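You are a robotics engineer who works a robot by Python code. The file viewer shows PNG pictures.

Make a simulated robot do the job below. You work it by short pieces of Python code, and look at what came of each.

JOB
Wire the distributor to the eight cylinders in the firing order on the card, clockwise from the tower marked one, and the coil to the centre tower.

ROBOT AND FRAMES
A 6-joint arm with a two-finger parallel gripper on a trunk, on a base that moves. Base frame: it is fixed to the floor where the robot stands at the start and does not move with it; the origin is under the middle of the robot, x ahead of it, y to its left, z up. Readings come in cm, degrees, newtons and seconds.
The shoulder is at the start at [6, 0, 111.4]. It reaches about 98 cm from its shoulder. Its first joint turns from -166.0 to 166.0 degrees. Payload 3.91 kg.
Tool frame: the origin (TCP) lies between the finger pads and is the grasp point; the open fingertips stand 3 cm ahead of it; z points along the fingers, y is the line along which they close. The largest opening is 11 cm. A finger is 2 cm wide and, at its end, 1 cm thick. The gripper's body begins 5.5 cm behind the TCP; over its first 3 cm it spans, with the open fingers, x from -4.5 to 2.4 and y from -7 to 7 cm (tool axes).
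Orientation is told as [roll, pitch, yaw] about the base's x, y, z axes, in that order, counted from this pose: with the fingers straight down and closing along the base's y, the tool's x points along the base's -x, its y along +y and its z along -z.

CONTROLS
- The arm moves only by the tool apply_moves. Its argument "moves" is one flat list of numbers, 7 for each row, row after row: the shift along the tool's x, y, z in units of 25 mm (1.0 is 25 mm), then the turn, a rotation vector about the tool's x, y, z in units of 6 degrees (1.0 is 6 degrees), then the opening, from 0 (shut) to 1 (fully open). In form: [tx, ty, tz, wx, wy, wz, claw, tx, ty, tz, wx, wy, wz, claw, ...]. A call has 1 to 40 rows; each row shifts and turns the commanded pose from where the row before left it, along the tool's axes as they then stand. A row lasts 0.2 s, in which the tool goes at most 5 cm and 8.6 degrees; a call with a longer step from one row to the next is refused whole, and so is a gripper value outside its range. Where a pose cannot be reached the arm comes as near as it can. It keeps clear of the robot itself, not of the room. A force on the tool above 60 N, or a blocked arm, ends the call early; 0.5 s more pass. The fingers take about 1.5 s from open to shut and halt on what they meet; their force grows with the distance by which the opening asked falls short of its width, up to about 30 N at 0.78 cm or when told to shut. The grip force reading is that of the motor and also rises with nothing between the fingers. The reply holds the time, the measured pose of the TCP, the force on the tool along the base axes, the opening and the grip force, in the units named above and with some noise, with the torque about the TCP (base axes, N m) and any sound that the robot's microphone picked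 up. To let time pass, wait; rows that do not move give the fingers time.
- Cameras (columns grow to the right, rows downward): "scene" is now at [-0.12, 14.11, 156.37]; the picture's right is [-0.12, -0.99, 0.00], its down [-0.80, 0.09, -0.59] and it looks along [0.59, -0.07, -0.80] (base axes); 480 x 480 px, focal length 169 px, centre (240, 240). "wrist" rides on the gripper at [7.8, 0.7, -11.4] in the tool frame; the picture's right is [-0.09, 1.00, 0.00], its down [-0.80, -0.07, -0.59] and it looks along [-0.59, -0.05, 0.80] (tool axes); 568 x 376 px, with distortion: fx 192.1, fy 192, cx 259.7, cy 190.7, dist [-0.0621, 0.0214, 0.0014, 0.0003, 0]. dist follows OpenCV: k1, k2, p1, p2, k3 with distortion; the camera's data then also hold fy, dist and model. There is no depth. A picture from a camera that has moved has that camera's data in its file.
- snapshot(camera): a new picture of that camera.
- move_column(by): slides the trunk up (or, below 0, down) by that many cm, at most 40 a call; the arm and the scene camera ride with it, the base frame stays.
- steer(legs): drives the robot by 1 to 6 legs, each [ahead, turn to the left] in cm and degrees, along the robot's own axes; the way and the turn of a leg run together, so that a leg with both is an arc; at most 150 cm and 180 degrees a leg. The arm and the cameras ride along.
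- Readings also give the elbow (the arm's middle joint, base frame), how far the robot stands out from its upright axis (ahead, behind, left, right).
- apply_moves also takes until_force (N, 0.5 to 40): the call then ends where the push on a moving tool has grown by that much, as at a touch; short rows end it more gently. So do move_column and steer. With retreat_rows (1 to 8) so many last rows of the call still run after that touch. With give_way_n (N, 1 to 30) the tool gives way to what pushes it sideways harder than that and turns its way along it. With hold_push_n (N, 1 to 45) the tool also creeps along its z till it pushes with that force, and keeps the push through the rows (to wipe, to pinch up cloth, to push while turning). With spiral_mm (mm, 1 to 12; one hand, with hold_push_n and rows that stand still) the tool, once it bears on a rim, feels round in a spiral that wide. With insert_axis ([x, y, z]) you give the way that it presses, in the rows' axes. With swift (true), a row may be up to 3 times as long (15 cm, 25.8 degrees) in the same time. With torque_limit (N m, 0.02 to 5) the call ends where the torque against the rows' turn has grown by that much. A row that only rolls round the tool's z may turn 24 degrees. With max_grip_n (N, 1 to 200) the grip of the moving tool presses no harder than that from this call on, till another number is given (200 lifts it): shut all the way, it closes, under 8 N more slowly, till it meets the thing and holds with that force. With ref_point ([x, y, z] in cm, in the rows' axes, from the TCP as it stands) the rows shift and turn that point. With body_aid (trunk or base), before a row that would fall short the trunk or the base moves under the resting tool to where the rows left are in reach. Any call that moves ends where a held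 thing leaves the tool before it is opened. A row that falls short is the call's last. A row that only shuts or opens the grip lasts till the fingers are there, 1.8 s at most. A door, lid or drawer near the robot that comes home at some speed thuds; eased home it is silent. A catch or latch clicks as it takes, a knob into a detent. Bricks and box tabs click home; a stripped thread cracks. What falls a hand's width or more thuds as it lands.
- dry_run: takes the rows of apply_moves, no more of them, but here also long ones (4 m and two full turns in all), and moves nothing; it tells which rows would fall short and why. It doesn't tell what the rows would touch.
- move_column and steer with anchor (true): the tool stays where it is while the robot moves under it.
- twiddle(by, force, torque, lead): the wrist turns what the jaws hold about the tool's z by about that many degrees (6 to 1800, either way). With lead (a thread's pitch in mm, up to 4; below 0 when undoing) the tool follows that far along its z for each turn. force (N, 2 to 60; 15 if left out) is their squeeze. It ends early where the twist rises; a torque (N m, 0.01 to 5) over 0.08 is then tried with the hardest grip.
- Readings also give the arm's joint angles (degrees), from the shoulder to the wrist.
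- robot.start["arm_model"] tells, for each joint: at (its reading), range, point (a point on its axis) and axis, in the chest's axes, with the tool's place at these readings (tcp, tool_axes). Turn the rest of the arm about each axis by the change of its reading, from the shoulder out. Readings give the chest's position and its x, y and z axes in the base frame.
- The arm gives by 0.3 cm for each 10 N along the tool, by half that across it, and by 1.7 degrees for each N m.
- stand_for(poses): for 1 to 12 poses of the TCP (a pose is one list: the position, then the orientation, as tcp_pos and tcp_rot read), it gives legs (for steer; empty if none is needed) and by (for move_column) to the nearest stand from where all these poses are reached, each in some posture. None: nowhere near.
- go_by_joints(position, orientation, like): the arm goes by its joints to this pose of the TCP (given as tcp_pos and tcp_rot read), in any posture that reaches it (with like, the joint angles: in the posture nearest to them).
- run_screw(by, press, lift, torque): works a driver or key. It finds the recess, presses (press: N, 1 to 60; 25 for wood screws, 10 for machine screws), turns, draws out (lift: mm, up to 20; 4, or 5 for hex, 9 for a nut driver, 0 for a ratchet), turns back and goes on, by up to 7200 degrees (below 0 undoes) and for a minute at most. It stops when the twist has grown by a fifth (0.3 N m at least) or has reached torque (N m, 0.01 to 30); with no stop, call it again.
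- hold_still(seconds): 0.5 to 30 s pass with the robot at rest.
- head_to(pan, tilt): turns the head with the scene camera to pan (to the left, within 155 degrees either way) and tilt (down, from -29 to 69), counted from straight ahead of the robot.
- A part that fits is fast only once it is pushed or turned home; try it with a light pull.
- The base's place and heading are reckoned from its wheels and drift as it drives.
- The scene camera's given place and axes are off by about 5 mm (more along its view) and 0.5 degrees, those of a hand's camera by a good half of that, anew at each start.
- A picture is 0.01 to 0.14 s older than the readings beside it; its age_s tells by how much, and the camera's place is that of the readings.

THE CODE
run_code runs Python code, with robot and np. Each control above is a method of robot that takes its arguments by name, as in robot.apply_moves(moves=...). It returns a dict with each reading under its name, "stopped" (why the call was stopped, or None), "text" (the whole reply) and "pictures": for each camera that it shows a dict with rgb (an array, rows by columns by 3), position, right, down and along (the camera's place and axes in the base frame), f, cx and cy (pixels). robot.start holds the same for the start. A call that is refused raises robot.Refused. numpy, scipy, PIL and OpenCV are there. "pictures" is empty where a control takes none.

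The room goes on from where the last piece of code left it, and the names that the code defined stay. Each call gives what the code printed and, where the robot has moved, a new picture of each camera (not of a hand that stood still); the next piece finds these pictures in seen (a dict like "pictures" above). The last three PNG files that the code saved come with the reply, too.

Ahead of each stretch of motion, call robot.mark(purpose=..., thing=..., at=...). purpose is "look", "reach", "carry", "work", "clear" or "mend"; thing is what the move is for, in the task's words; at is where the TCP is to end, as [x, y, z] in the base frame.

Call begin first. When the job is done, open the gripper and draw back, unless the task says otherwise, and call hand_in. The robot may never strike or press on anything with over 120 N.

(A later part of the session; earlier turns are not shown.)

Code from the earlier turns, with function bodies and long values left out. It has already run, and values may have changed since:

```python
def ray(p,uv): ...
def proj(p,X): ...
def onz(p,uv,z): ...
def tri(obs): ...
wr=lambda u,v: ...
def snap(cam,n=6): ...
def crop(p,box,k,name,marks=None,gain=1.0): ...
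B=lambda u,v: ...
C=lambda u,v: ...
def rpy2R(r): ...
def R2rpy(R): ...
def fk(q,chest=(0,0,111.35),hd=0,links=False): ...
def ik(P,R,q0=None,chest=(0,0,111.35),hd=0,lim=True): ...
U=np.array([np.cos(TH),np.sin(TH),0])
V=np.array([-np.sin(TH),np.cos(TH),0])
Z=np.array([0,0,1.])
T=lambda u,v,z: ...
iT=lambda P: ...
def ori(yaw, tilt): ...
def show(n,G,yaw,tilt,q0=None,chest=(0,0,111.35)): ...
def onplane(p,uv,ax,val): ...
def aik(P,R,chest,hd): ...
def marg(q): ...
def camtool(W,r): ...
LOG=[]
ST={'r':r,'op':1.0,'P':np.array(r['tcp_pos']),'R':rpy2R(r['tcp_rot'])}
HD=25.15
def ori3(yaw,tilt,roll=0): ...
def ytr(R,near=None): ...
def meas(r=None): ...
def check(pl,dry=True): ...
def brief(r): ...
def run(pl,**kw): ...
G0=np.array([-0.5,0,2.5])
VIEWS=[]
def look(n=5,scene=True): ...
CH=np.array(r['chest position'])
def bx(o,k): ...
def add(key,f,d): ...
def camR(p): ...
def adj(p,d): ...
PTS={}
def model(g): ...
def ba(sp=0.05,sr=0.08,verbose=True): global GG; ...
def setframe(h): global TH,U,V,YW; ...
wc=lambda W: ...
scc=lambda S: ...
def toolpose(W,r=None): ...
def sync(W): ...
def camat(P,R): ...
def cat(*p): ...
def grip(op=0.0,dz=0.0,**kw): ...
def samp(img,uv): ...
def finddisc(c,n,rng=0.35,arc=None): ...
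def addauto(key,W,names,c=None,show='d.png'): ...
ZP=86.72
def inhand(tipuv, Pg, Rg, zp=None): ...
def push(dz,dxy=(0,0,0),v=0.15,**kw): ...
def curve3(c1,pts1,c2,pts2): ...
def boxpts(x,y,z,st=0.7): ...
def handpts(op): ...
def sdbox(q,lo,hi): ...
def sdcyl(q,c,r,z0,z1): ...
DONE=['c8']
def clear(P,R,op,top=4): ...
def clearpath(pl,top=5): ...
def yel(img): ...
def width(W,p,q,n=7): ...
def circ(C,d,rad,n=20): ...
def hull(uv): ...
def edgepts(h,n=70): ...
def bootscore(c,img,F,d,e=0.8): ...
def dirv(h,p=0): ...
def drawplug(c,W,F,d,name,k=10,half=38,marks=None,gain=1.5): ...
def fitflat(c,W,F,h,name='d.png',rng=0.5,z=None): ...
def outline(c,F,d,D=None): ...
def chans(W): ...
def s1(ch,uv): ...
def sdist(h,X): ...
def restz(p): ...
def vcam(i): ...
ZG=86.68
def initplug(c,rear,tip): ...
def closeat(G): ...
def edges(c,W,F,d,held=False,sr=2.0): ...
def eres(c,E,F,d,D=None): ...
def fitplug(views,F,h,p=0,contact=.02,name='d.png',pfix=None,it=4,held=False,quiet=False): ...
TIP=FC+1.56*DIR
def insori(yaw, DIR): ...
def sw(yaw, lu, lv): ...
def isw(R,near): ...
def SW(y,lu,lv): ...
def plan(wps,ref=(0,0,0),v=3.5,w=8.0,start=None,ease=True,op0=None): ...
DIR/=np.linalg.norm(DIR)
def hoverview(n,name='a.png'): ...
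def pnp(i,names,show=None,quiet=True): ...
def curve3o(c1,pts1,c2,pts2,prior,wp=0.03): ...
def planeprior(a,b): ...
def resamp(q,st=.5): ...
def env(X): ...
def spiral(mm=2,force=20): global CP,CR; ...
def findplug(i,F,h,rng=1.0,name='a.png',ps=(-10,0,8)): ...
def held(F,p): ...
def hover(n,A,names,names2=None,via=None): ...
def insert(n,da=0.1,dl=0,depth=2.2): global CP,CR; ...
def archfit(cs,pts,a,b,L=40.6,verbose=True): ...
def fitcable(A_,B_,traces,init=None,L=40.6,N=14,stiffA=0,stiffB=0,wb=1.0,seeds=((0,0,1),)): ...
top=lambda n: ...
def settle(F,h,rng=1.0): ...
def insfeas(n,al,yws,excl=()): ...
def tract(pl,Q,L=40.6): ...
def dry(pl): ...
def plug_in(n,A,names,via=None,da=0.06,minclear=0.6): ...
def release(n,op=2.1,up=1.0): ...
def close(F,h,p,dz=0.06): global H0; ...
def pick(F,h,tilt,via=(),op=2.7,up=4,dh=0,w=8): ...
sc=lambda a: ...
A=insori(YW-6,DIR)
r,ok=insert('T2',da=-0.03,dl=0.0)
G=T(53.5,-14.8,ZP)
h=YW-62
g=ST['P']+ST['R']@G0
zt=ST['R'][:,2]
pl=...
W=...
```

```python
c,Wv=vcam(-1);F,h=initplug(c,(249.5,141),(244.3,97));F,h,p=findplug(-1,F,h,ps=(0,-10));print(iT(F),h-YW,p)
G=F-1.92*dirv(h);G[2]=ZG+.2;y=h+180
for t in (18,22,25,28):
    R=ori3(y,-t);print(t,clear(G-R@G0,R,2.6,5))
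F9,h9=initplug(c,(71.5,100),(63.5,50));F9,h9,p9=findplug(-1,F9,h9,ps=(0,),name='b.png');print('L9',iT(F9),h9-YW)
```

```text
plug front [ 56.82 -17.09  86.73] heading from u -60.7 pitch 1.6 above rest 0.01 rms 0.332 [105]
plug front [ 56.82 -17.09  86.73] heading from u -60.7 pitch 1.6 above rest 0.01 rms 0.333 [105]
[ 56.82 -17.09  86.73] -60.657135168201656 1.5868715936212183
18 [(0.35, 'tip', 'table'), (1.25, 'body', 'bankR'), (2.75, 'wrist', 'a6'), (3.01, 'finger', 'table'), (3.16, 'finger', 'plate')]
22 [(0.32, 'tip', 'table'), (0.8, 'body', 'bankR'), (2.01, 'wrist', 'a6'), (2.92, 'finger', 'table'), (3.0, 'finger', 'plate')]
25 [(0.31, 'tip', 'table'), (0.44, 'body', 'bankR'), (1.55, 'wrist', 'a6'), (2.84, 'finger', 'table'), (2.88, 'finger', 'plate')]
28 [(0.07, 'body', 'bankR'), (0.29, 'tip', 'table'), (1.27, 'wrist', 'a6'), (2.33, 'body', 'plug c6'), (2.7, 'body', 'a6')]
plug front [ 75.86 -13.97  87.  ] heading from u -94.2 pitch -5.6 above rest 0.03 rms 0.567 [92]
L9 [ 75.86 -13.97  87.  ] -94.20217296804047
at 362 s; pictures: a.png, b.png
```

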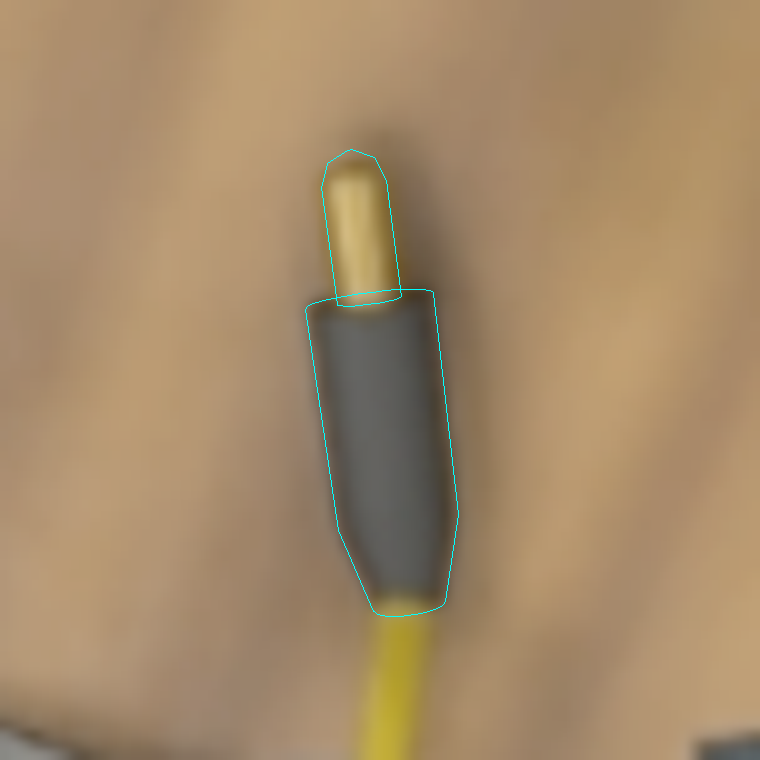

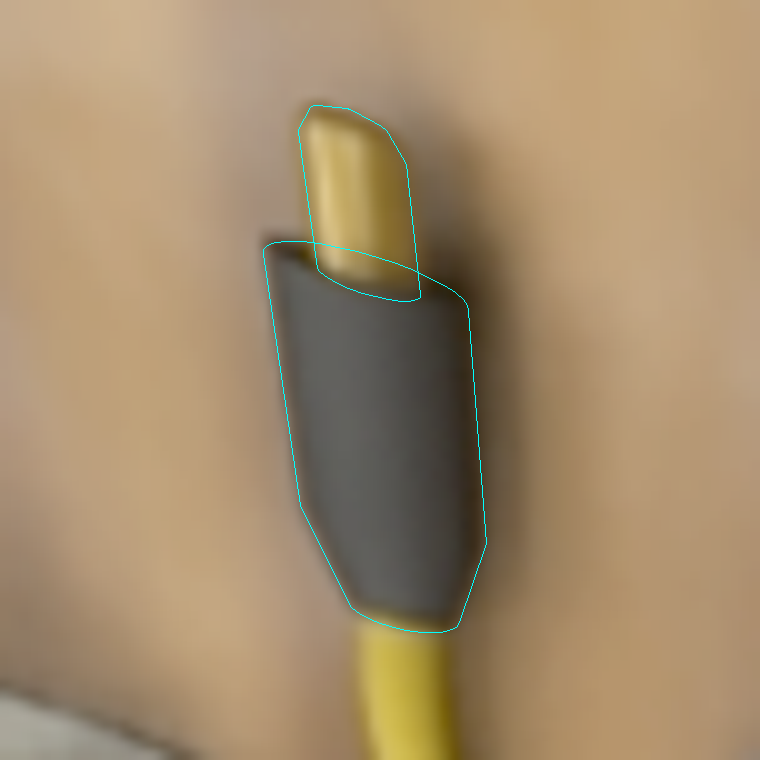

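```python
pl=plan([(G+[0,0,4],(y,-12),2.6),(G,(y,-22),2.6)],ref=G0,v=3.5,w=8);check(pl,False);clearpath(pl)
robot.mark(purpose='reach',thing='free plug of the lead from the second tower',at=pl['ps'][-1][0].tolist())
r=run(pl)
if not r['stopped']: F,h,p=settle(F,h)
insfeas('c5',68,(70,80,90,100))
```

```text
5 rows; q min [ -11.    4.  110.  -28.   52. -101.] max [ -4.  10. 119.  -7.  64. -80.] maxstep [3. 2. 4. 8. 5. 8.]
clear [(0.32, 'tip', 'table', 4), (0.8, 'body', 'bankR', 4), (2.01, 'wrist', 'a6', 4), (2.92, 'finger', 'table', 4), (3.0, 'finger', 'plate', 4)]
t 363.6 tcp [57.63 -0.56 89.45] uvz [ 55.63 -15.07  89.45] ytr [134.  -21.9  -0.2] F [0.1, 0.2, -0.4] Tq [-0.02, -0.01, -0.01] op 2.6 grip 0.0 stop None
   ["joints allow a turn about the tool's z of: [250.0, -90.0]", 'stops so far: 1, the hardest at 69 N']
   err [ 0.   -0.06  0.06] [ 0.2  -0.06  0.03] q [-10.8, 9.4, 0.0, 118.9, -28.0, 51.8, -80.4]
view 111
plug front [ 56.85 -17.14  86.73] heading from u -60.8 pitch -0.4 above rest -0.00 rms 0.285 [89]
G0 [ 55.88 -15.41  86.94] wanted [ 55.91 -15.46  86.73]
c5 al 68 yaw 70 [(2.23, 'tip', 'bankR'), (3.28, 'finger', 'bankR'), (3.74, 'tip', 'c6'), (3.94, 'tip', 'plug c6')] [   7.   -6.  145.   93.   58. -136.]
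c5 al 68 yaw 80 [(2.23, 'tip', 'bankR'), (3.28, 'finger', 'bankR'), (3.62, 'tip', 'c6'), (3.97, 'tip', 'plug c6')] [   9.   -1.  140.   83.   66. -136.]
c5 al 68 yaw 90 [(2.23, 'tip', 'bankR'), (3.28, 'finger', 'bankR'), (3.55, 'tip', 'c6'), (4.0, 'finger', 'plug c6')] [  10.    4.  134.   75.   73. -136.]
c5 al 68 yaw 100 [(2.23, 'tip', 'bankR'), (3.28, 'finger', 'bankR'), (3.49, 'tip', 'c6'), (3.51, 'finger', 'c6')] [  10.    9.  128.   69.   80. -137.]
at 364 s; pictures: scene, wrist, a.png
```

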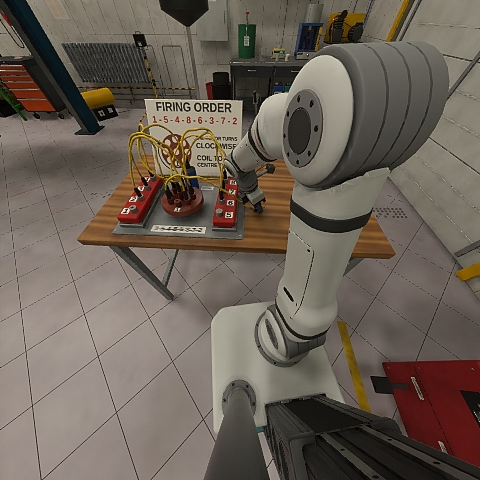

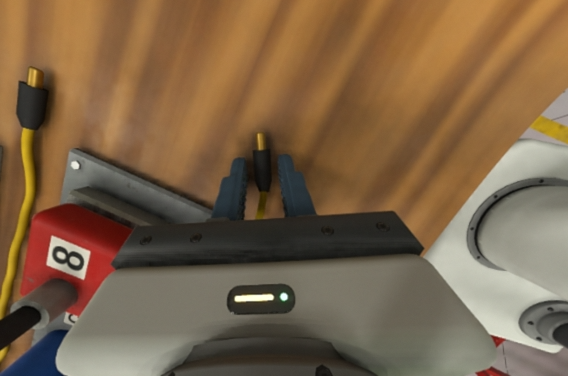

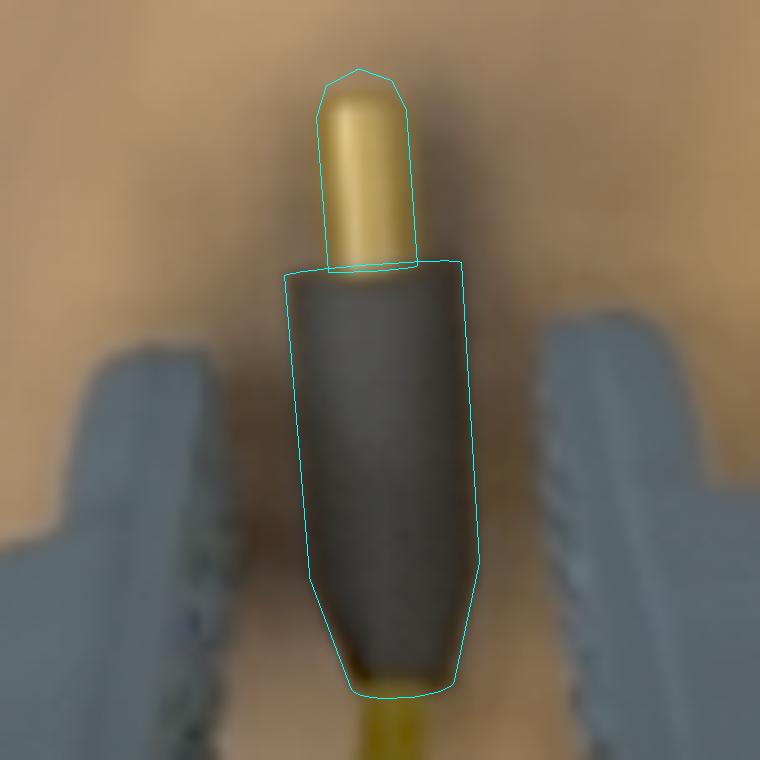

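```python
okc=close(F-0.08*dirv(h),h,0);print(okc)
A=insori(YW+96,DIR)
LP=PTS['c5']+6.4*Z-1.2*dirv(A[0])
pl=plan([(T(55.6,-15.8,92),(131,-14)),(T(52.5,-14,101),(120,16)),(T(48.6,-8.5,102),(112,41)),(LP,(A[0],50,0))],ref=G0,v=3.6,w=8)
check(pl,False);clearpath(pl,6)
if okc and dry(pl):
    robot.mark(purpose='carry',thing='plug of the second tower lead to cylinder 5',at=(PTS['c5']+0.55*Z-ori3(*A)@TIP).tolist())
    r=run(pl);W,S=look();sync(W)
    c=camat(ST['P'],ST['R'])
    nm=['T1','c1','c5']
    crop(W,(60,0,400,260),4,'b.png',marks=proj(c,[PTS[n] for n in nm]),gain=1.4)
    crop(S,(120,90,300,250),5,'c.png')
```

```text
t 364.2 tcp [57.77 -0.56 89.18] uvz [ 55.76 -15.1   89.18] ytr [134.  -21.9  -0.2] F [-0.3, -0.4, 0.1] Tq [-0.01, -0.03, 0.01] op 1.37 grip 29.7 stop None
   ["joints allow a turn about the tool's z of: [250.0, -90.0]", 'stops so far: 1, the hardest at 69 N']
   err [ 0.15 -0.08 -0.07] [-0.03 -0.02 -0.04] q [-10.8, 9.5, 0.0, 119.1, -28.1, 51.5, -80.3]
view 112
held shift [ 0.12 -0.  ] FC [ 1.33 -0.    3.21] DIR [0.93 0.   0.37] alpha 68.1 face beyond finger corner 0.42 axis over low corner 0.58
True
12 rows; q min [ -10.   -3.  104.  -24.   54. -114.] max [ 11.   8. 122.  53.  79. -84.] maxstep [3. 2. 5. 9. 6. 7.]
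clear [(1.9, 'tip', 'table', 0), (2.64, 'body', 'bankR', 0), (2.8, 'wrist', 'a6', 0), (3.85, 'body', 'a6', 11), (4.16, 'tip', 'plate', 0), (4.23, 'body', 'plug c7', 0)]
every row is in reach
t 367.0 tcp [ 47.     6.92 101.47] uvz [ 47.23  -5.15 101.47] ytr [110.8  49.8   0.1] F [0.1, -0.3, 0.5] Tq [-0.01, 0.0, 0.0] op 1.36 grip 29.4 stop None
   ["joints allow a turn about the tool's z of: [280.0, -50.0]", 'stops so far: 1, the hardest at 69 N']
   err [-0.12 -0.   -0.15] [-0.23  0.05  0.15] q [6.0, -2.6, 0.0, 122.2, 53.2, 72.7, -114.3]
view 113
at 367 s; pictures: scene, wrist, a.png, b.png, c.png
```

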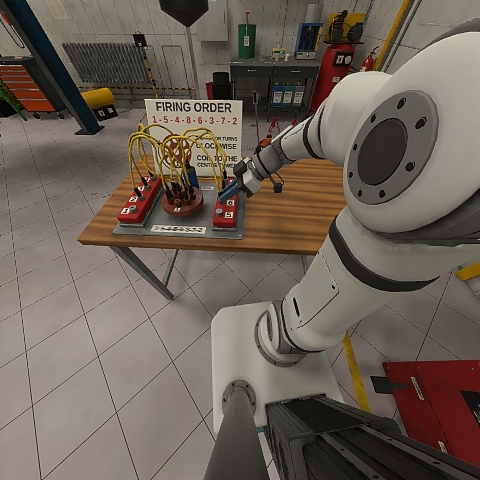

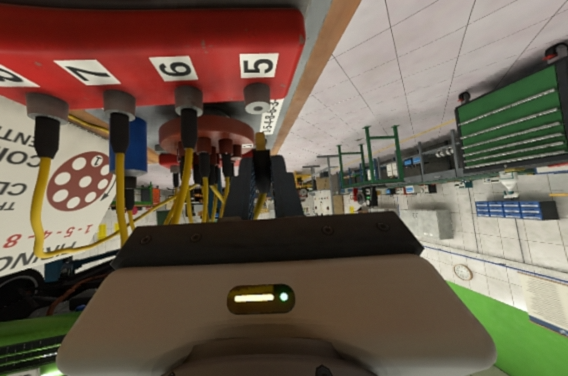

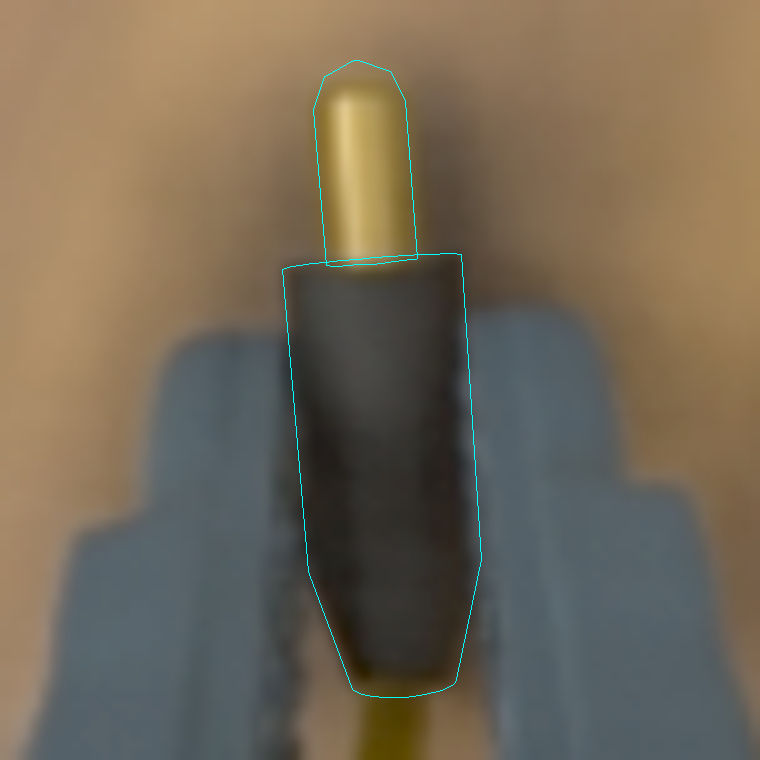

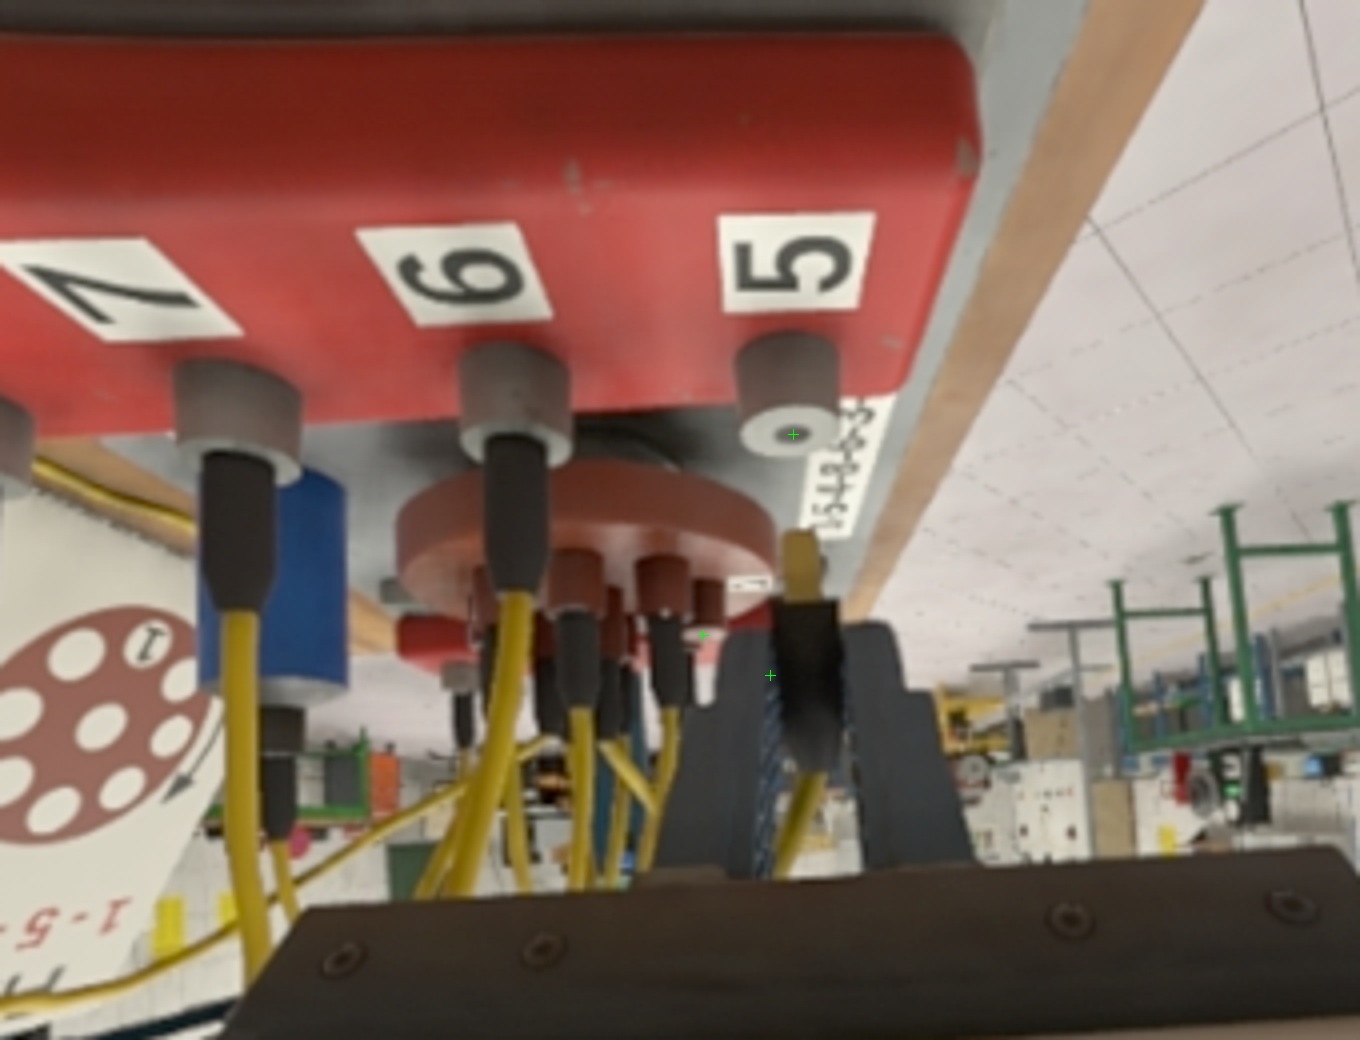

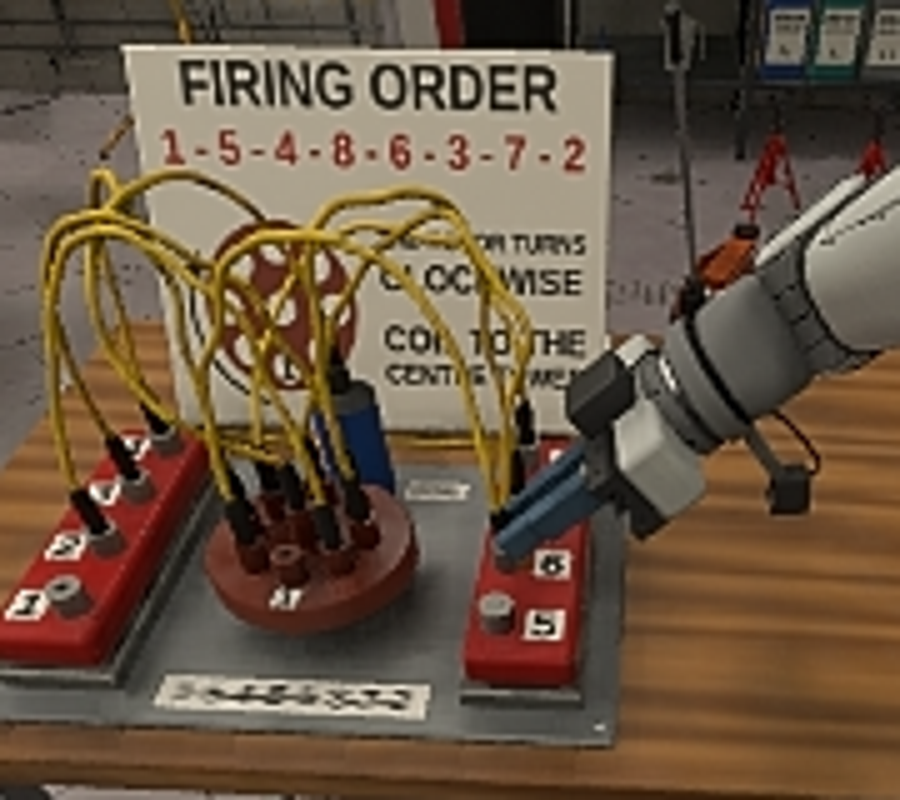

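```python
ok=plug_in('c5',A,['c5'],da=0.05)
```

```text
pnp shift uvz [-0.01 -0.   -0.01] [-0.  0.  0.] {'c5': 0.0}
6 rows; q min [   6.   -2.  123.   55.   73. -133.] max [  10.    5.  129.   71.   79. -116.] maxstep [1. 2. 2. 4. 2. 4.]
clear [(2.53, 'tip', 'c5', 5), (3.72, 'body', 'a6', 0), (3.91, 'finger', 'c5', 5), (3.91, 'finger', 'plug c6', 5), (3.99, 'tip', 'plug c6', 4)]
t 368.6 tcp [46.96  7.7  98.45] uvz [47.38 -4.39 98.45] ytr [110.3  68.3  -0.1] F [-0.7, -0.7, -0.2] Tq [-0.02, -0.01, -0.04] op 1.36 grip 30.0 stop None
   ["joints allow a turn about the tool's z of: [300.0, -30.0]", 'stops so far: 1, the hardest at 69 N']
   err [ 0.18 -0.17 -0.09] [ 0.19 -0.01 -0.29] q [10.1, 4.6, 0.0, 129.6, 70.6, 78.7, -133.4]
view 114
tip - socket [-0.01  0.05  0.55]
read [ 0.16 -0.11  0.58]
t 370.2 tcp [46.77  7.64 97.27] uvz [47.19 -4.4  97.27] ytr [110.5  68.9  -0.1] F [-0.1, 4.0, 5.3] Tq [0.27, 0.09, 0.0] op 1.36 grip 30.1 stop None
   ["joints allow a turn about the tool's z of: [300.0, -30.0]", 'stops so far: 1, the hardest at 69 N']
   err [-0.01 -0.23  0.28] [ 0.75  0.2  -0.09] q [10.1, 6.0, 0.0, 130.8, 71.6, 78.2, -136.0]
tip [-0.07 -0.11 -0.68]
t 371.9 tcp [46.69  7.67 96.28] uvz [47.12 -4.35 96.28] ytr [110.4  69.7  -0.3] F [-3.4, 3.9, 27.9] Tq [0.62, 0.33, 0.04] op 1.36 grip 29.9 stop None
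   ["joints allow a turn about the tool's z of: [310.0, -30.0]", 'heard: snap', 'stops so far: 1, the hardest at 69 N']
   err [-0.09 -0.2   0.99] [ 1.58  0.26 -0.24] q [10.2, 7.7, 0.0, 131.4, 72.5, 78.3, -138.5]
tip [-0.12 -0.01 -1.64]
SNAP
view 115
tip - socket [-0.05  0.11 -1.57]
at 372 s; pictures: scene, wrist, a.png, b.png, c.png
```

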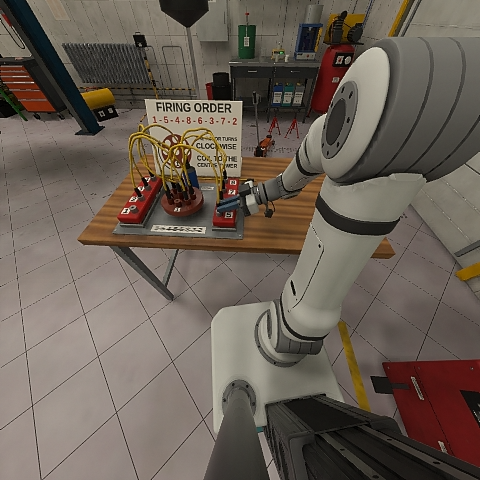

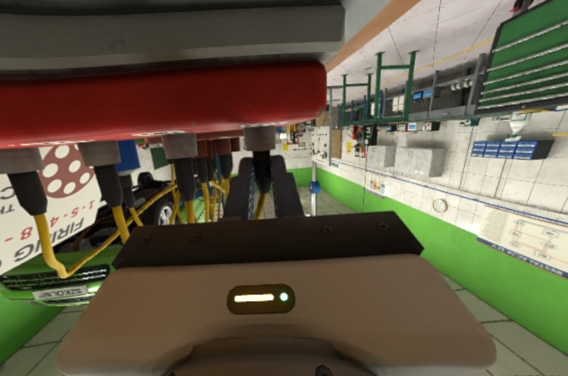

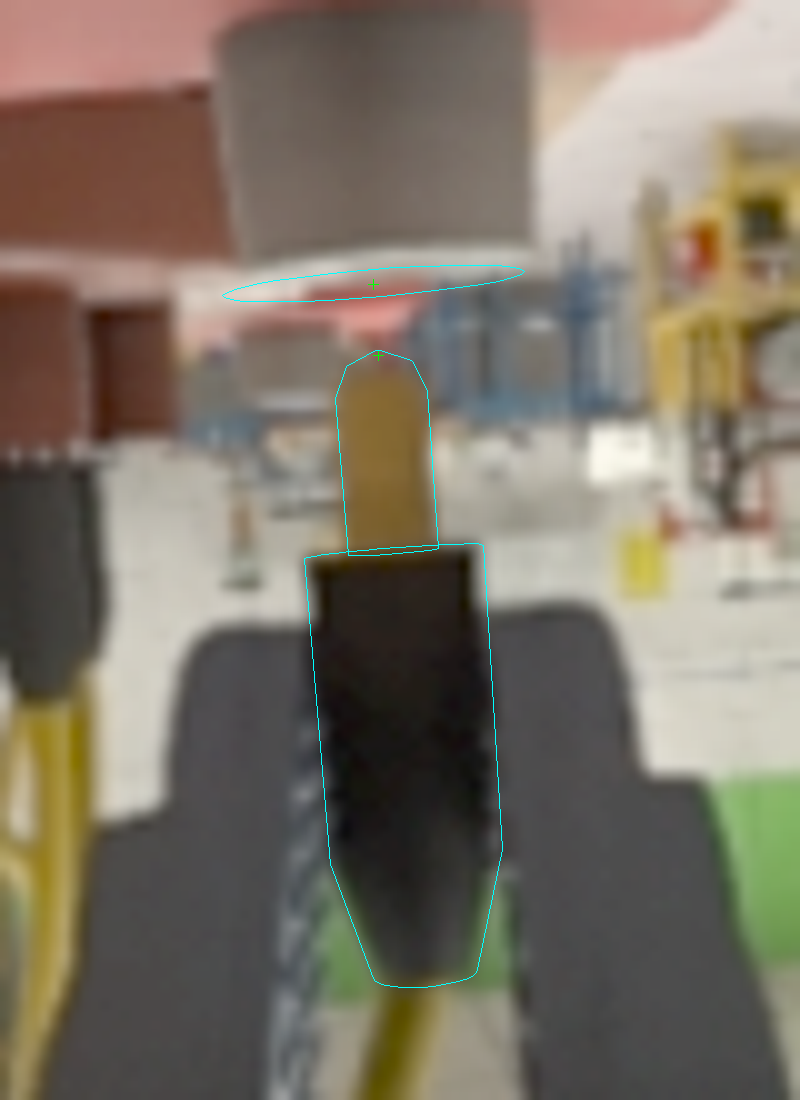

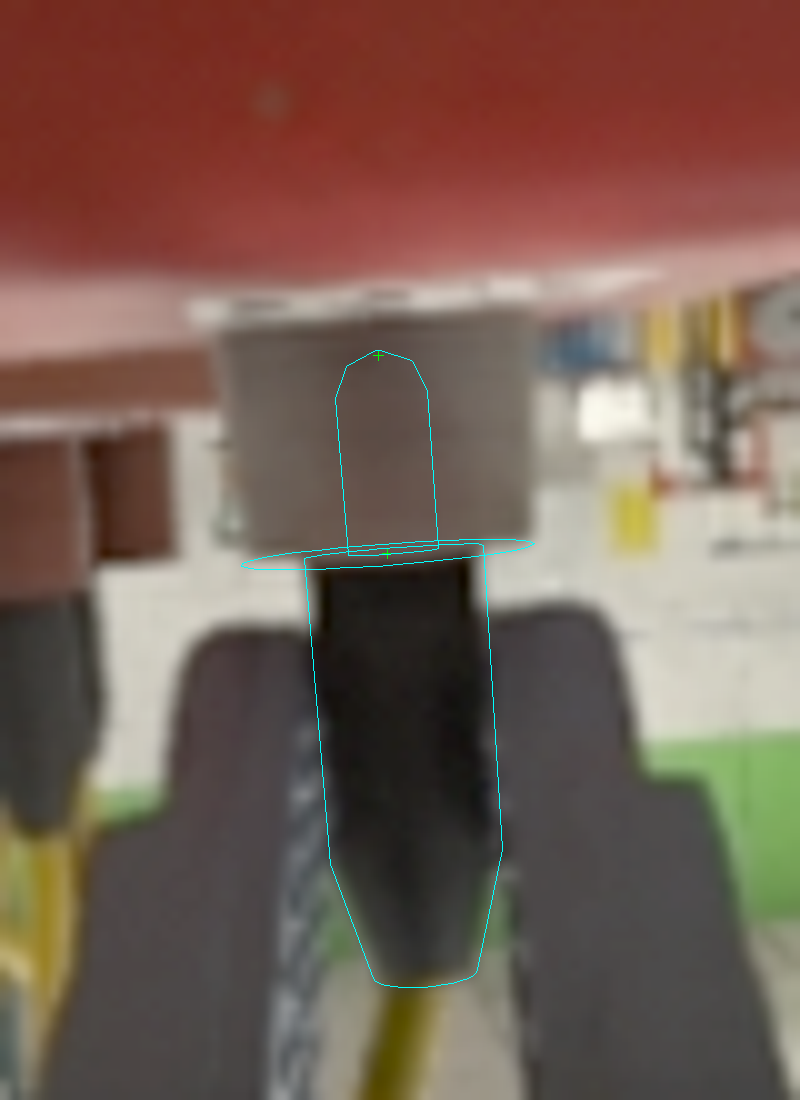

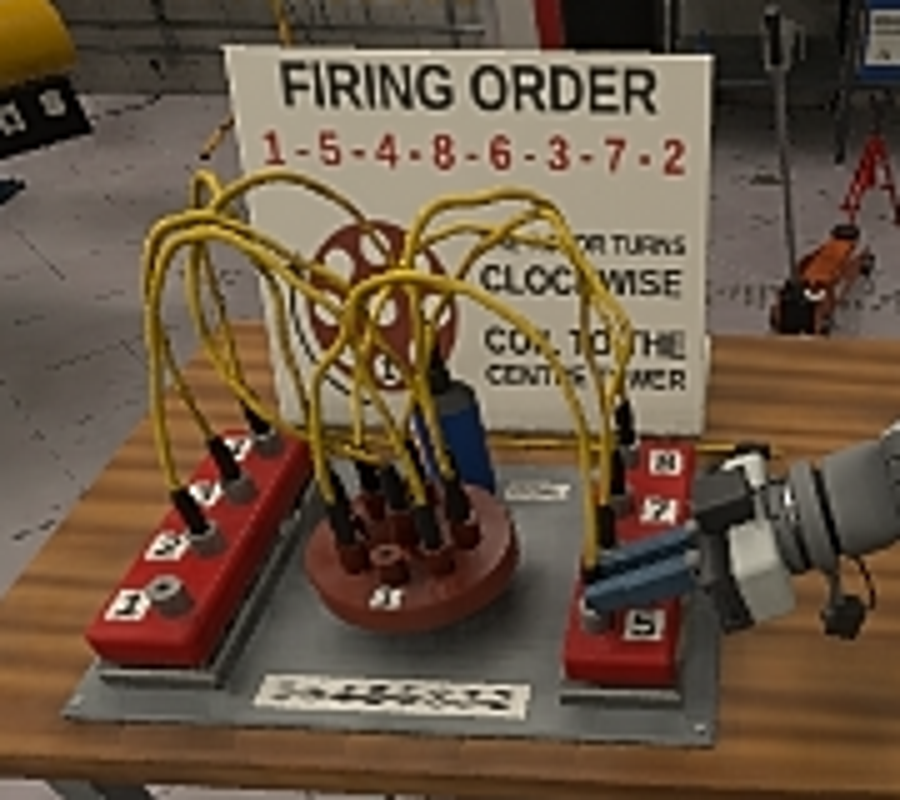

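```python
fits=[]
for i in (74,85,98,111):
    F_,h_,p_=findplug(i,T(76.1,-14.2,ZP),YW-93,ps=(0,),name=None);fits.append(np.r_[iT(F_),h_-YW,p_])
print(np.round(fits,2))
F9=T(*np.median(fits,0)[:2],ZP);h9=YW+np.median(fits,0)[3]
G=F9-1.92*dirv(h9);G[2]=ZG+.2
for t in (22,27,32):
    R=ori3(h9+180,-t);print(t,clear(G-R@G0,R,2.8,5),aik(G-R@G0,R,CH,HD).round(0))
DONE.append('c5');
insfeas('T1',63,(-8,0,8))
# dry plan of the draw
t=27;R=ori3(h9+180,-t);al=np.radians(90-t);DIR_=DIR.copy();TIP_=TIP.copy()
DIR=np.array([np.sin(al),0,np.cos(al)]);TIP=G0+3.48*DIR
sy=ST['yaw'];ST['yaw']=h9+180
wp=[(T(76,-22,94),(100,-26)),(T(75,-41,109),(95,-22)),(T(66,-53,116),(72,-20)),(T(47,-44,111),(35,-22)),(T(38,-18,103),(18,-12)),(T(40.5,5,101),(15,24)),(PTS['T1']+5.4*Z-1.0*U,(14.6,50))]
pl=plan(wp,ref=G0,v=4.0,w=8,start=(G-R@G0,R));ST['yaw']=sy
check(pl,False);clearpath(pl,6);tq=tract(pl,(76.5,30))
for (P,R),q in zip(pl['ps'],tq): print(iT(P+R@G0).round(0),np.round(ytr(R,60)),q.round(1))
DIR,TIP=DIR_,TIP_
```

```text
plug front [ 76.14 -14.09  86.87] heading from u -92.1 pitch -3.2 above rest 0.01 rms 0.247 [91]
plug front [ 76.05 -13.97  86.86] heading from u -91.5 pitch -3.0 above rest 0.00 rms 0.225 [91]
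plug front [ 76.08 -13.97  86.85] heading from u -91.3 pitch -2.7 above rest 0.01 rms 0.223 [92]
plug front [ 75.86 -13.97  86.97] heading from u -95.7 pitch -5.0 above rest 0.03 rms 0.353 [96]
[[ 76.14 -14.09  86.87 -92.12  -3.19]
 [ 76.05 -13.97  86.86 -91.47  -2.98]
 [ 76.08 -13.97  86.85 -91.3   -2.74]
 [ 75.86 -13.97  86.97 -95.68  -4.98]]
22 [(0.32, 'tip', 'table'), (0.74, 'body', 'card'), (1.02, 'body', 'bankR'), (1.43, 'tip', 'plate'), (1.86, 'finger', 'plate')] [ -7.  43.  65. -21.  80. -66.]
27 [(0.3, 'tip', 'table'), (0.42, 'body', 'card'), (0.68, 'body', 'bankR'), (1.38, 'tip', 'plate'), (1.73, 'finger', 'plate')] [ -8.  44.  64. -25.  83. -64.]
32 [(0.08, 'body', 'card'), (0.28, 'tip', 'table'), (0.65, 'body', 'bankR'), (1.34, 'tip', 'plate'), (1.6, 'finger', 'plate')] [-10.  46.  63. -30.  85. -62.]
T1 al 63 yaw -8 [(0.93, 'tip', 'plug T2'), (0.98, 'tip', 'plug T8'), (1.02, 'tip', 'T2'), (1.39, 'tip', 'T8')] [-57.  13. 117. -77.  62. 123.]
T1 al 63 yaw 0 [(0.92, 'tip', 'plug T2'), (0.92, 'tip', 'plug T8'), (1.2, 'tip', 'T2'), (1.21, 'tip', 'T8')] [-56.  10. 122. -83.  55. 123.]
T1 al 63 yaw 8 [(0.93, 'tip', 'plug T8'), (0.98, 'tip', 'plug T2'), (1.02, 'tip', 'T8'), (1.39, 'tip', 'T2')] [-54.   6. 126. -90.  48. 124.]
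UNREACH [11, 12, 13]
38 rows; q min [-53. -16.  12. -60.  53. -98.] max [ 34.  46. 118.   2. 125.  98.] maxstep [10. 14. 28. 11. 14. 13.]
clear [(0.94, 'body', 'card', 0), (1.41, 'tip', 'table', 0), (1.5, 'body', 'bankR', 0), (1.91, 'tip', 'a2', 37), (1.91, 'tip', 'lead T2', 37), (2.33, 'tip', 'plug T2', 37)]
[ 76. -14.  88.] [102. -27.   0.] [76.5 27.7 89.7]
[ 76. -17.  90.] [101. -27.   0.] [76.5 24.4 89.8]
[ 76. -20.  93.] [101. -26.   0.] [76.5 21.  89.8]
[ 76. -23.  95.] [100. -26.  -0.] [76.5 17.4 89.8]
[ 76. -26.  97.] [ 99. -25.  -0.] [76.4 13.7 89.9]
[ 76. -29. 100.] [ 98. -25.  -0.] [76.5  9.9 90. ]
[ 76. -32. 102.] [ 98. -24.  -0.] [76.5  5.8 90.1]
[ 76. -35. 105.] [ 97. -23.  -0.] [76.5  1.5 90. ]
[ 76. -38. 107.] [ 96. -23.  -0.] [76.4 -3.  89.6]
[ 75. -41. 109.] [ 95. -22.   0.] [76.3 -7.8 88.7]
[ 74. -44. 111.] [ 92. -21.  -0.] [ 76.1 -12.7  87. ]
[ 72. -47. 113.] [ 88. -21.  -0.] [ 75.6 -17.5  84.7]
[ 70. -50. 114.] [ 83. -20.  -0.] [ 74.9 -22.5  81.9]
[ 67. -53. 116.] [ 76. -20.  -0.] [ 74.  -27.   78.2]
[ 65. -53. 116.] [ 68. -20.   0.] [ 73.7 -27.9  73. ]
[ 61. -51. 115.] [ 60. -20.   0.] [ 73.7 -27.9  65. ]
[ 58. -50. 114.] [ 53. -21.   0.] [ 73.7 -27.9  56.6]
[ 54. -48. 113.] [ 47. -21.   0.] [ 73.7 -27.9  48.5]
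[ 51. -46. 112.] [ 41. -22.   0.] [ 73.7 -27.9  41.1]
[ 48. -44. 111.] [ 36. -22.   0.] [ 73.7 -27.9  34.1]
[ 45. -42. 110.] [ 32. -21.  -0.] [ 73.7 -27.9  27.3]
[ 43. -39. 109.] [ 29. -21.  -0.] [ 73.7 -27.9  20.4]
[ 41. -35. 107.] [ 26. -19.  -0.] [ 73.7 -27.9  13.4]
[ 40. -32. 106.] [ 24. -18.  -0.] [ 73.7 -27.9   6.5]
[ 39. -28. 105.] [ 22. -17.  -0.] [ 73.7 -27.9  -0.3]
[ 38. -25. 104.] [ 20. -15.  -0.] [ 73.7 -27.9  -6.9]
[ 38. -21. 103.] [ 19. -13.  -0.] [ 73.7 -27.9 -13.3]
[ 38. -17. 103.] [ 18. -11.  -0.] [ 73.1 -27.7 -19.6]
[ 38. -13. 102.] [17. -7. -0.] [ 71.9 -27.1 -25.6]
[ 38.  -9. 102.] [16. -2. -0.] [ 70.4 -26.2 -31.4]
[ 39.  -5. 102.] [16.  4. -0.] [ 68.7 -24.9 -36.9]
[ 39.  -1. 101.] [15. 11. -0.] [ 66.9 -23.3 -42.2]
[ 40.   2. 101.] [15. 19. -0.] [ 65.2 -21.4 -47.1]
[ 41.   6. 101.] [15. 27.  0.] [ 63.6 -19.5 -51.9]
[ 43.   9. 101.] [15. 34.  0.] [ 62.8 -18.2 -57.2]
[ 46.  11. 101.] [15. 42.  0.] [ 62.4 -17.4 -62.8]
[ 48.  13. 100.] [15. 47.  0.] [ 62.2 -17.  -66.6]
[ 49.  14. 100.] [15. 50.  0.] [ 62.1 -16.7 -68.4]
at 372 s; pictures: none, as the robot has not moved
```

```python
t=22;R=ori3(h9+180,-t);al=np.radians(90-t);DIR_=DIR.copy();TIP_=TIP.copy()
DIR=np.array([np.sin(al),0,np.cos(al)]);TIP=G0+3.48*DIR
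sy=ST['yaw'];ST['yaw']=h9+180
wp9=[(T(76,-22,94),(100,-18)),(T(73,-39,107),(90,-2)),(T(62,-48,113),(66,8)),(T(47,-44,113.5),(40,-2)),(T(38.5,-23,106),(22,-16)),(T(40,3,101.5),(15,18)),(PTS['T1']+5.4*Z-1.0*U,(14.6,50))]
pl=plan(wp9,ref=G0,v=4.0,w=8,start=(G-R@G0,R));ST['yaw']=sy
check(pl,False);clearpath(pl,6);tq=tract(pl,(76.5,30))
for (P,R),q in zip(pl['ps'],tq): print(iT(P+R@G0).round(0),np.round(ytr(R,60)),q.round(1),aik(P,R,CH,HD).round(0))
DIR,TIP=DIR_,TIP_
```

```text
36 rows; q min [-53. -15.  44. -60.  53. -90.] max [ 41.  42. 117.   8. 102.  98.] maxstep [ 8.  6.  8. 11.  6. 11.]
clear [(1.22, 'body', 'card', 0), (1.43, 'tip', 'table', 0), (1.91, 'tip', 'a2', 35), (1.91, 'tip', 'lead T2', 35), (2.1, 'body', 'bankR', 0), (2.33, 'tip', 'plug T2', 35)]
[ 76. -14.  88.] [102. -22.   0.] [76.5 27.8 89.8] [ -5.  42.  65. -21.  81. -67.]
[ 76. -17.  90.] [102. -21.   0.] [76.5 24.5 90. ] [ -2.  40.  65. -20.  82. -70.]
[ 76. -20.  92.] [101. -19.   0.] [76.5 21.  90. ] [  1.  38.  64. -19.  83. -73.]
[ 76. -23.  95.] [100. -17.  -0.] [76.5 17.5 89.6] [  4.  36.  64. -17.  84. -76.]
[ 75. -26.  97.] [ 98. -15.  -0.] [76.4 13.8 89.2] [  8.  35.  63. -15.  85. -79.]
[ 75. -29.  99.] [ 97. -12.  -0.] [76.3  9.9 88.8] [ 11.  34.  60. -12.  87. -83.]
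[ 75. -32. 102.] [96. -9. -0.] [76.2  5.8 88.3] [ 15.  33.  57.  -9.  90. -86.]
[ 74. -35. 104.] [94. -6. -0.] [76.   1.4 87.7] [ 19.  34.  53.  -6.  94. -88.]
[ 73. -38. 106.] [91. -3. -0.] [75.8 -3.2 87.1] [ 23.  35.  48.  -3.  98. -90.]
[ 72. -41. 108.] [88. -0. -0.] [75.5 -8.  85.9] [ 27.  35.  44.  -0. 101. -90.]
[ 70. -44. 110.] [83.  2. -1.] [ 74.9 -12.6  83.1] [ 31.  33.  44.   2. 102. -89.]
[ 68. -46. 111.] [78.  5. -1.] [ 74.1 -17.   79.4] [ 35.  30.  48.   5. 101. -87.]
[ 64. -48. 112.] [71.  7. -1.] [ 73.  -21.   74.7] [ 39.  26.  52.   7. 101. -84.]
[ 61. -48. 113.] [64.  8.  0.] [ 72.2 -22.9  68.3] [ 41.  20.  60.   8.  98. -78.]
[ 57. -47. 113.] [57.  6.  1.] [ 71.8 -23.6  60.5] [ 41.  14.  69.   6.  96. -72.]
[ 54. -46. 113.] [50.  3.  1.] [ 71.1 -24.6  52.8] [ 41.   8.  76.   3.  95. -66.]
[ 50. -45. 113.] [44.  0.  0.] [ 69.9 -25.7  45.5] [ 41.   3.  82.   0.  95. -60.]
[ 46. -44. 113.] [38. -3.  0.] [ 68.6 -26.8  38.7] [ 41.  -2.  87.  -2.  96. -55.]
[ 43. -41. 113.] [34. -6.  1.] [ 68.6 -26.8  30.8] [ 38.  -6.  93.  -4.  97. -47.]
[ 42. -38. 111.] [31. -9.  1.] [ 68.6 -26.8  22.8] [ 34.  -9.  98.  -5.  98. -40.]
[ 40. -34. 110.] [ 28. -11.   1.] [ 68.6 -26.8  14.9] [ 28. -11. 103.  -5.  99. -31.]
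[ 40. -31. 108.] [ 26. -14.   1.] [ 68.6 -26.8   6.8] [ 22. -13. 106.  -5.  99. -23.]
[ 39. -27. 107.] [ 24. -15.   0.] [ 68.6 -26.8  -1.1] [ 15. -13. 109.  -3.  99. -14.]
[ 39. -23. 106.] [ 22. -16.   0.] [ 68.6 -26.8  -9. ] [  9. -14. 111.  -2.  99.  -6.]
[ 38. -20. 105.] [ 21. -15.  -0.] [ 68.6 -26.8 -16.6] [  2. -14. 113.   0.  96.   3.]
[ 38. -16. 104.] [ 19. -12.  -1.] [ 68.6 -26.8 -23.7] [ -6. -15. 114.   2.  92.  11.]
[ 38. -12. 104.] [18. -7. -1.] [ 68.6 -26.8 -30.2] [-13. -15. 115.   2.  87.  20.]
[ 38.  -8. 103.] [17. -2. -1.] [ 68.6 -26.8 -36. ] [-21. -15. 116.   0.  81.  30.]
[ 39.  -4. 102.] [16.  5. -0.] [ 67.1 -25.6 -41.2] [-29. -15. 117.  -3.  75.  39.]
[ 39.  -0. 102.] [15. 12. -0.] [ 65.5 -23.9 -46.2] [-37. -13. 117.  -9.  69.  50.]
[ 40.   3. 101.] [15. 19.  0.] [ 63.9 -21.9 -51. ] [-44. -10. 116. -17.  64.  60.]
[ 42.   7. 101.] [15. 27.  0.] [ 62.8 -20.3 -56.1] [-49.  -7. 116. -26.  60.  70.]
[ 44.   9. 101.] [15. 34.  0.] [ 62.2 -19.2 -61.1] [-51.  -3. 115. -37.  56.  80.]
[ 47.  12. 101.] [15. 42.  0.] [ 61.8 -18.2 -65.9] [-53.   1. 114. -48.  54.  89.]
[ 48.  13. 100.] [15. 47.  0.] [ 61.5 -17.5 -69. ] [-53.   3. 114. -56.  53.  95.]
[ 49.  14. 100.] [15. 50.  0.] [ 61.4 -17.2 -70.5] [-53.   5. 114. -60.  53.  98.]
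at 372 s; pictures: none, as the robot has not moved
```

```python
release('c5',op=2.2)
g=ST['P']+ST['R']@G0
G=F9-1.92*dirv(h9);G[2]=ZG+.25;y=h9+180
pl=plan([(g-4.5*ST['R'][:,2]+[0,0,.6],(A[0],62),2.2),(T(54,-14,102),(108,34),2.4),(T(71,-16,97),(104,-6),2.7),(G+[0,0,3.5]-0.6*V,(y,-17),2.7),(G,(y,-22),2.7)],ref=G0,v=3.8,w=8)
check(pl,False);clearpath(pl,6)
if dry(pl):
    robot.mark(purpose='reach',thing='plug of the last lead',at=pl['ps'][-1][0].tolist())
    r=run(pl)
    if not r['stopped']:
        F,h,p=settle(F9,h9)
        S=snap('scene',8);VIEWS[-1]['S']=S
        crop(S,(110,100,290,230),6,'b.png')
```

```text
t 372.6 tcp [47.    7.74 96.45] uvz [47.43 -4.36 96.45] ytr [110.5  68.2   0. ] F [-0.7, 0.0, -0.4] Tq [-0.02, 0.01, 0.01] op 2.15 grip 0.2 stop None
   ["joints allow a turn about the tool's z of: [310.0, -30.0]", 'stops so far: 1, the hardest at 69 N']
   err [ 0.22 -0.13  0.16] [ 0.05  0.06 -0.11] q [10.0, 6.8, 0.0, 131.0, 71.2, 77.5, -136.7]
15 rows; q min [  -7.    1.   63.  -21.   77. -134.] max [ 18.  43. 129.  68.  82. -66.] maxstep [3. 6. 7. 8. 2. 6.]
clear [(0.37, 'tip', 'table', 14), (0.76, 'body', 'card', 14), (0.87, 'tip', 'plug c5', 0), (1.06, 'body', 'bankR', 14), (1.34, 'tip', 'lead c5', 0), (1.49, 'tip', 'plate', 14)]
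every row is in reach
t 376.1 tcp [76.55  8.01 89.21] uvz [ 76.1  -11.54  89.21] ytr [102.7 -22.1   0.1] F [-0.2, -0.8, 0.4] Tq [0.01, 0.01, -0.01] op 2.66 grip 0.1 stop None
   ["joints allow a turn about the tool's z of: [230.0, -100.0]", 'stops so far: 1, the hardest at 69 N']
   err [-0.05  0.02 -0.23] [-0.12  0.07 -0.14] q [-6.8, 42.7, 0.0, 65.8, -21.1, 79.8, -65.4]
view 116
plug front [ 76.13 -14.05  86.71] heading from u -90.2 pitch 0.0 above rest -0.01 rms 0.270 [102]
G0 [ 76.04 -12.03  86.64] wanted [ 76.14 -12.13  86.71]
at 376 s; pictures: scene, wrist, a.png, b.png
```

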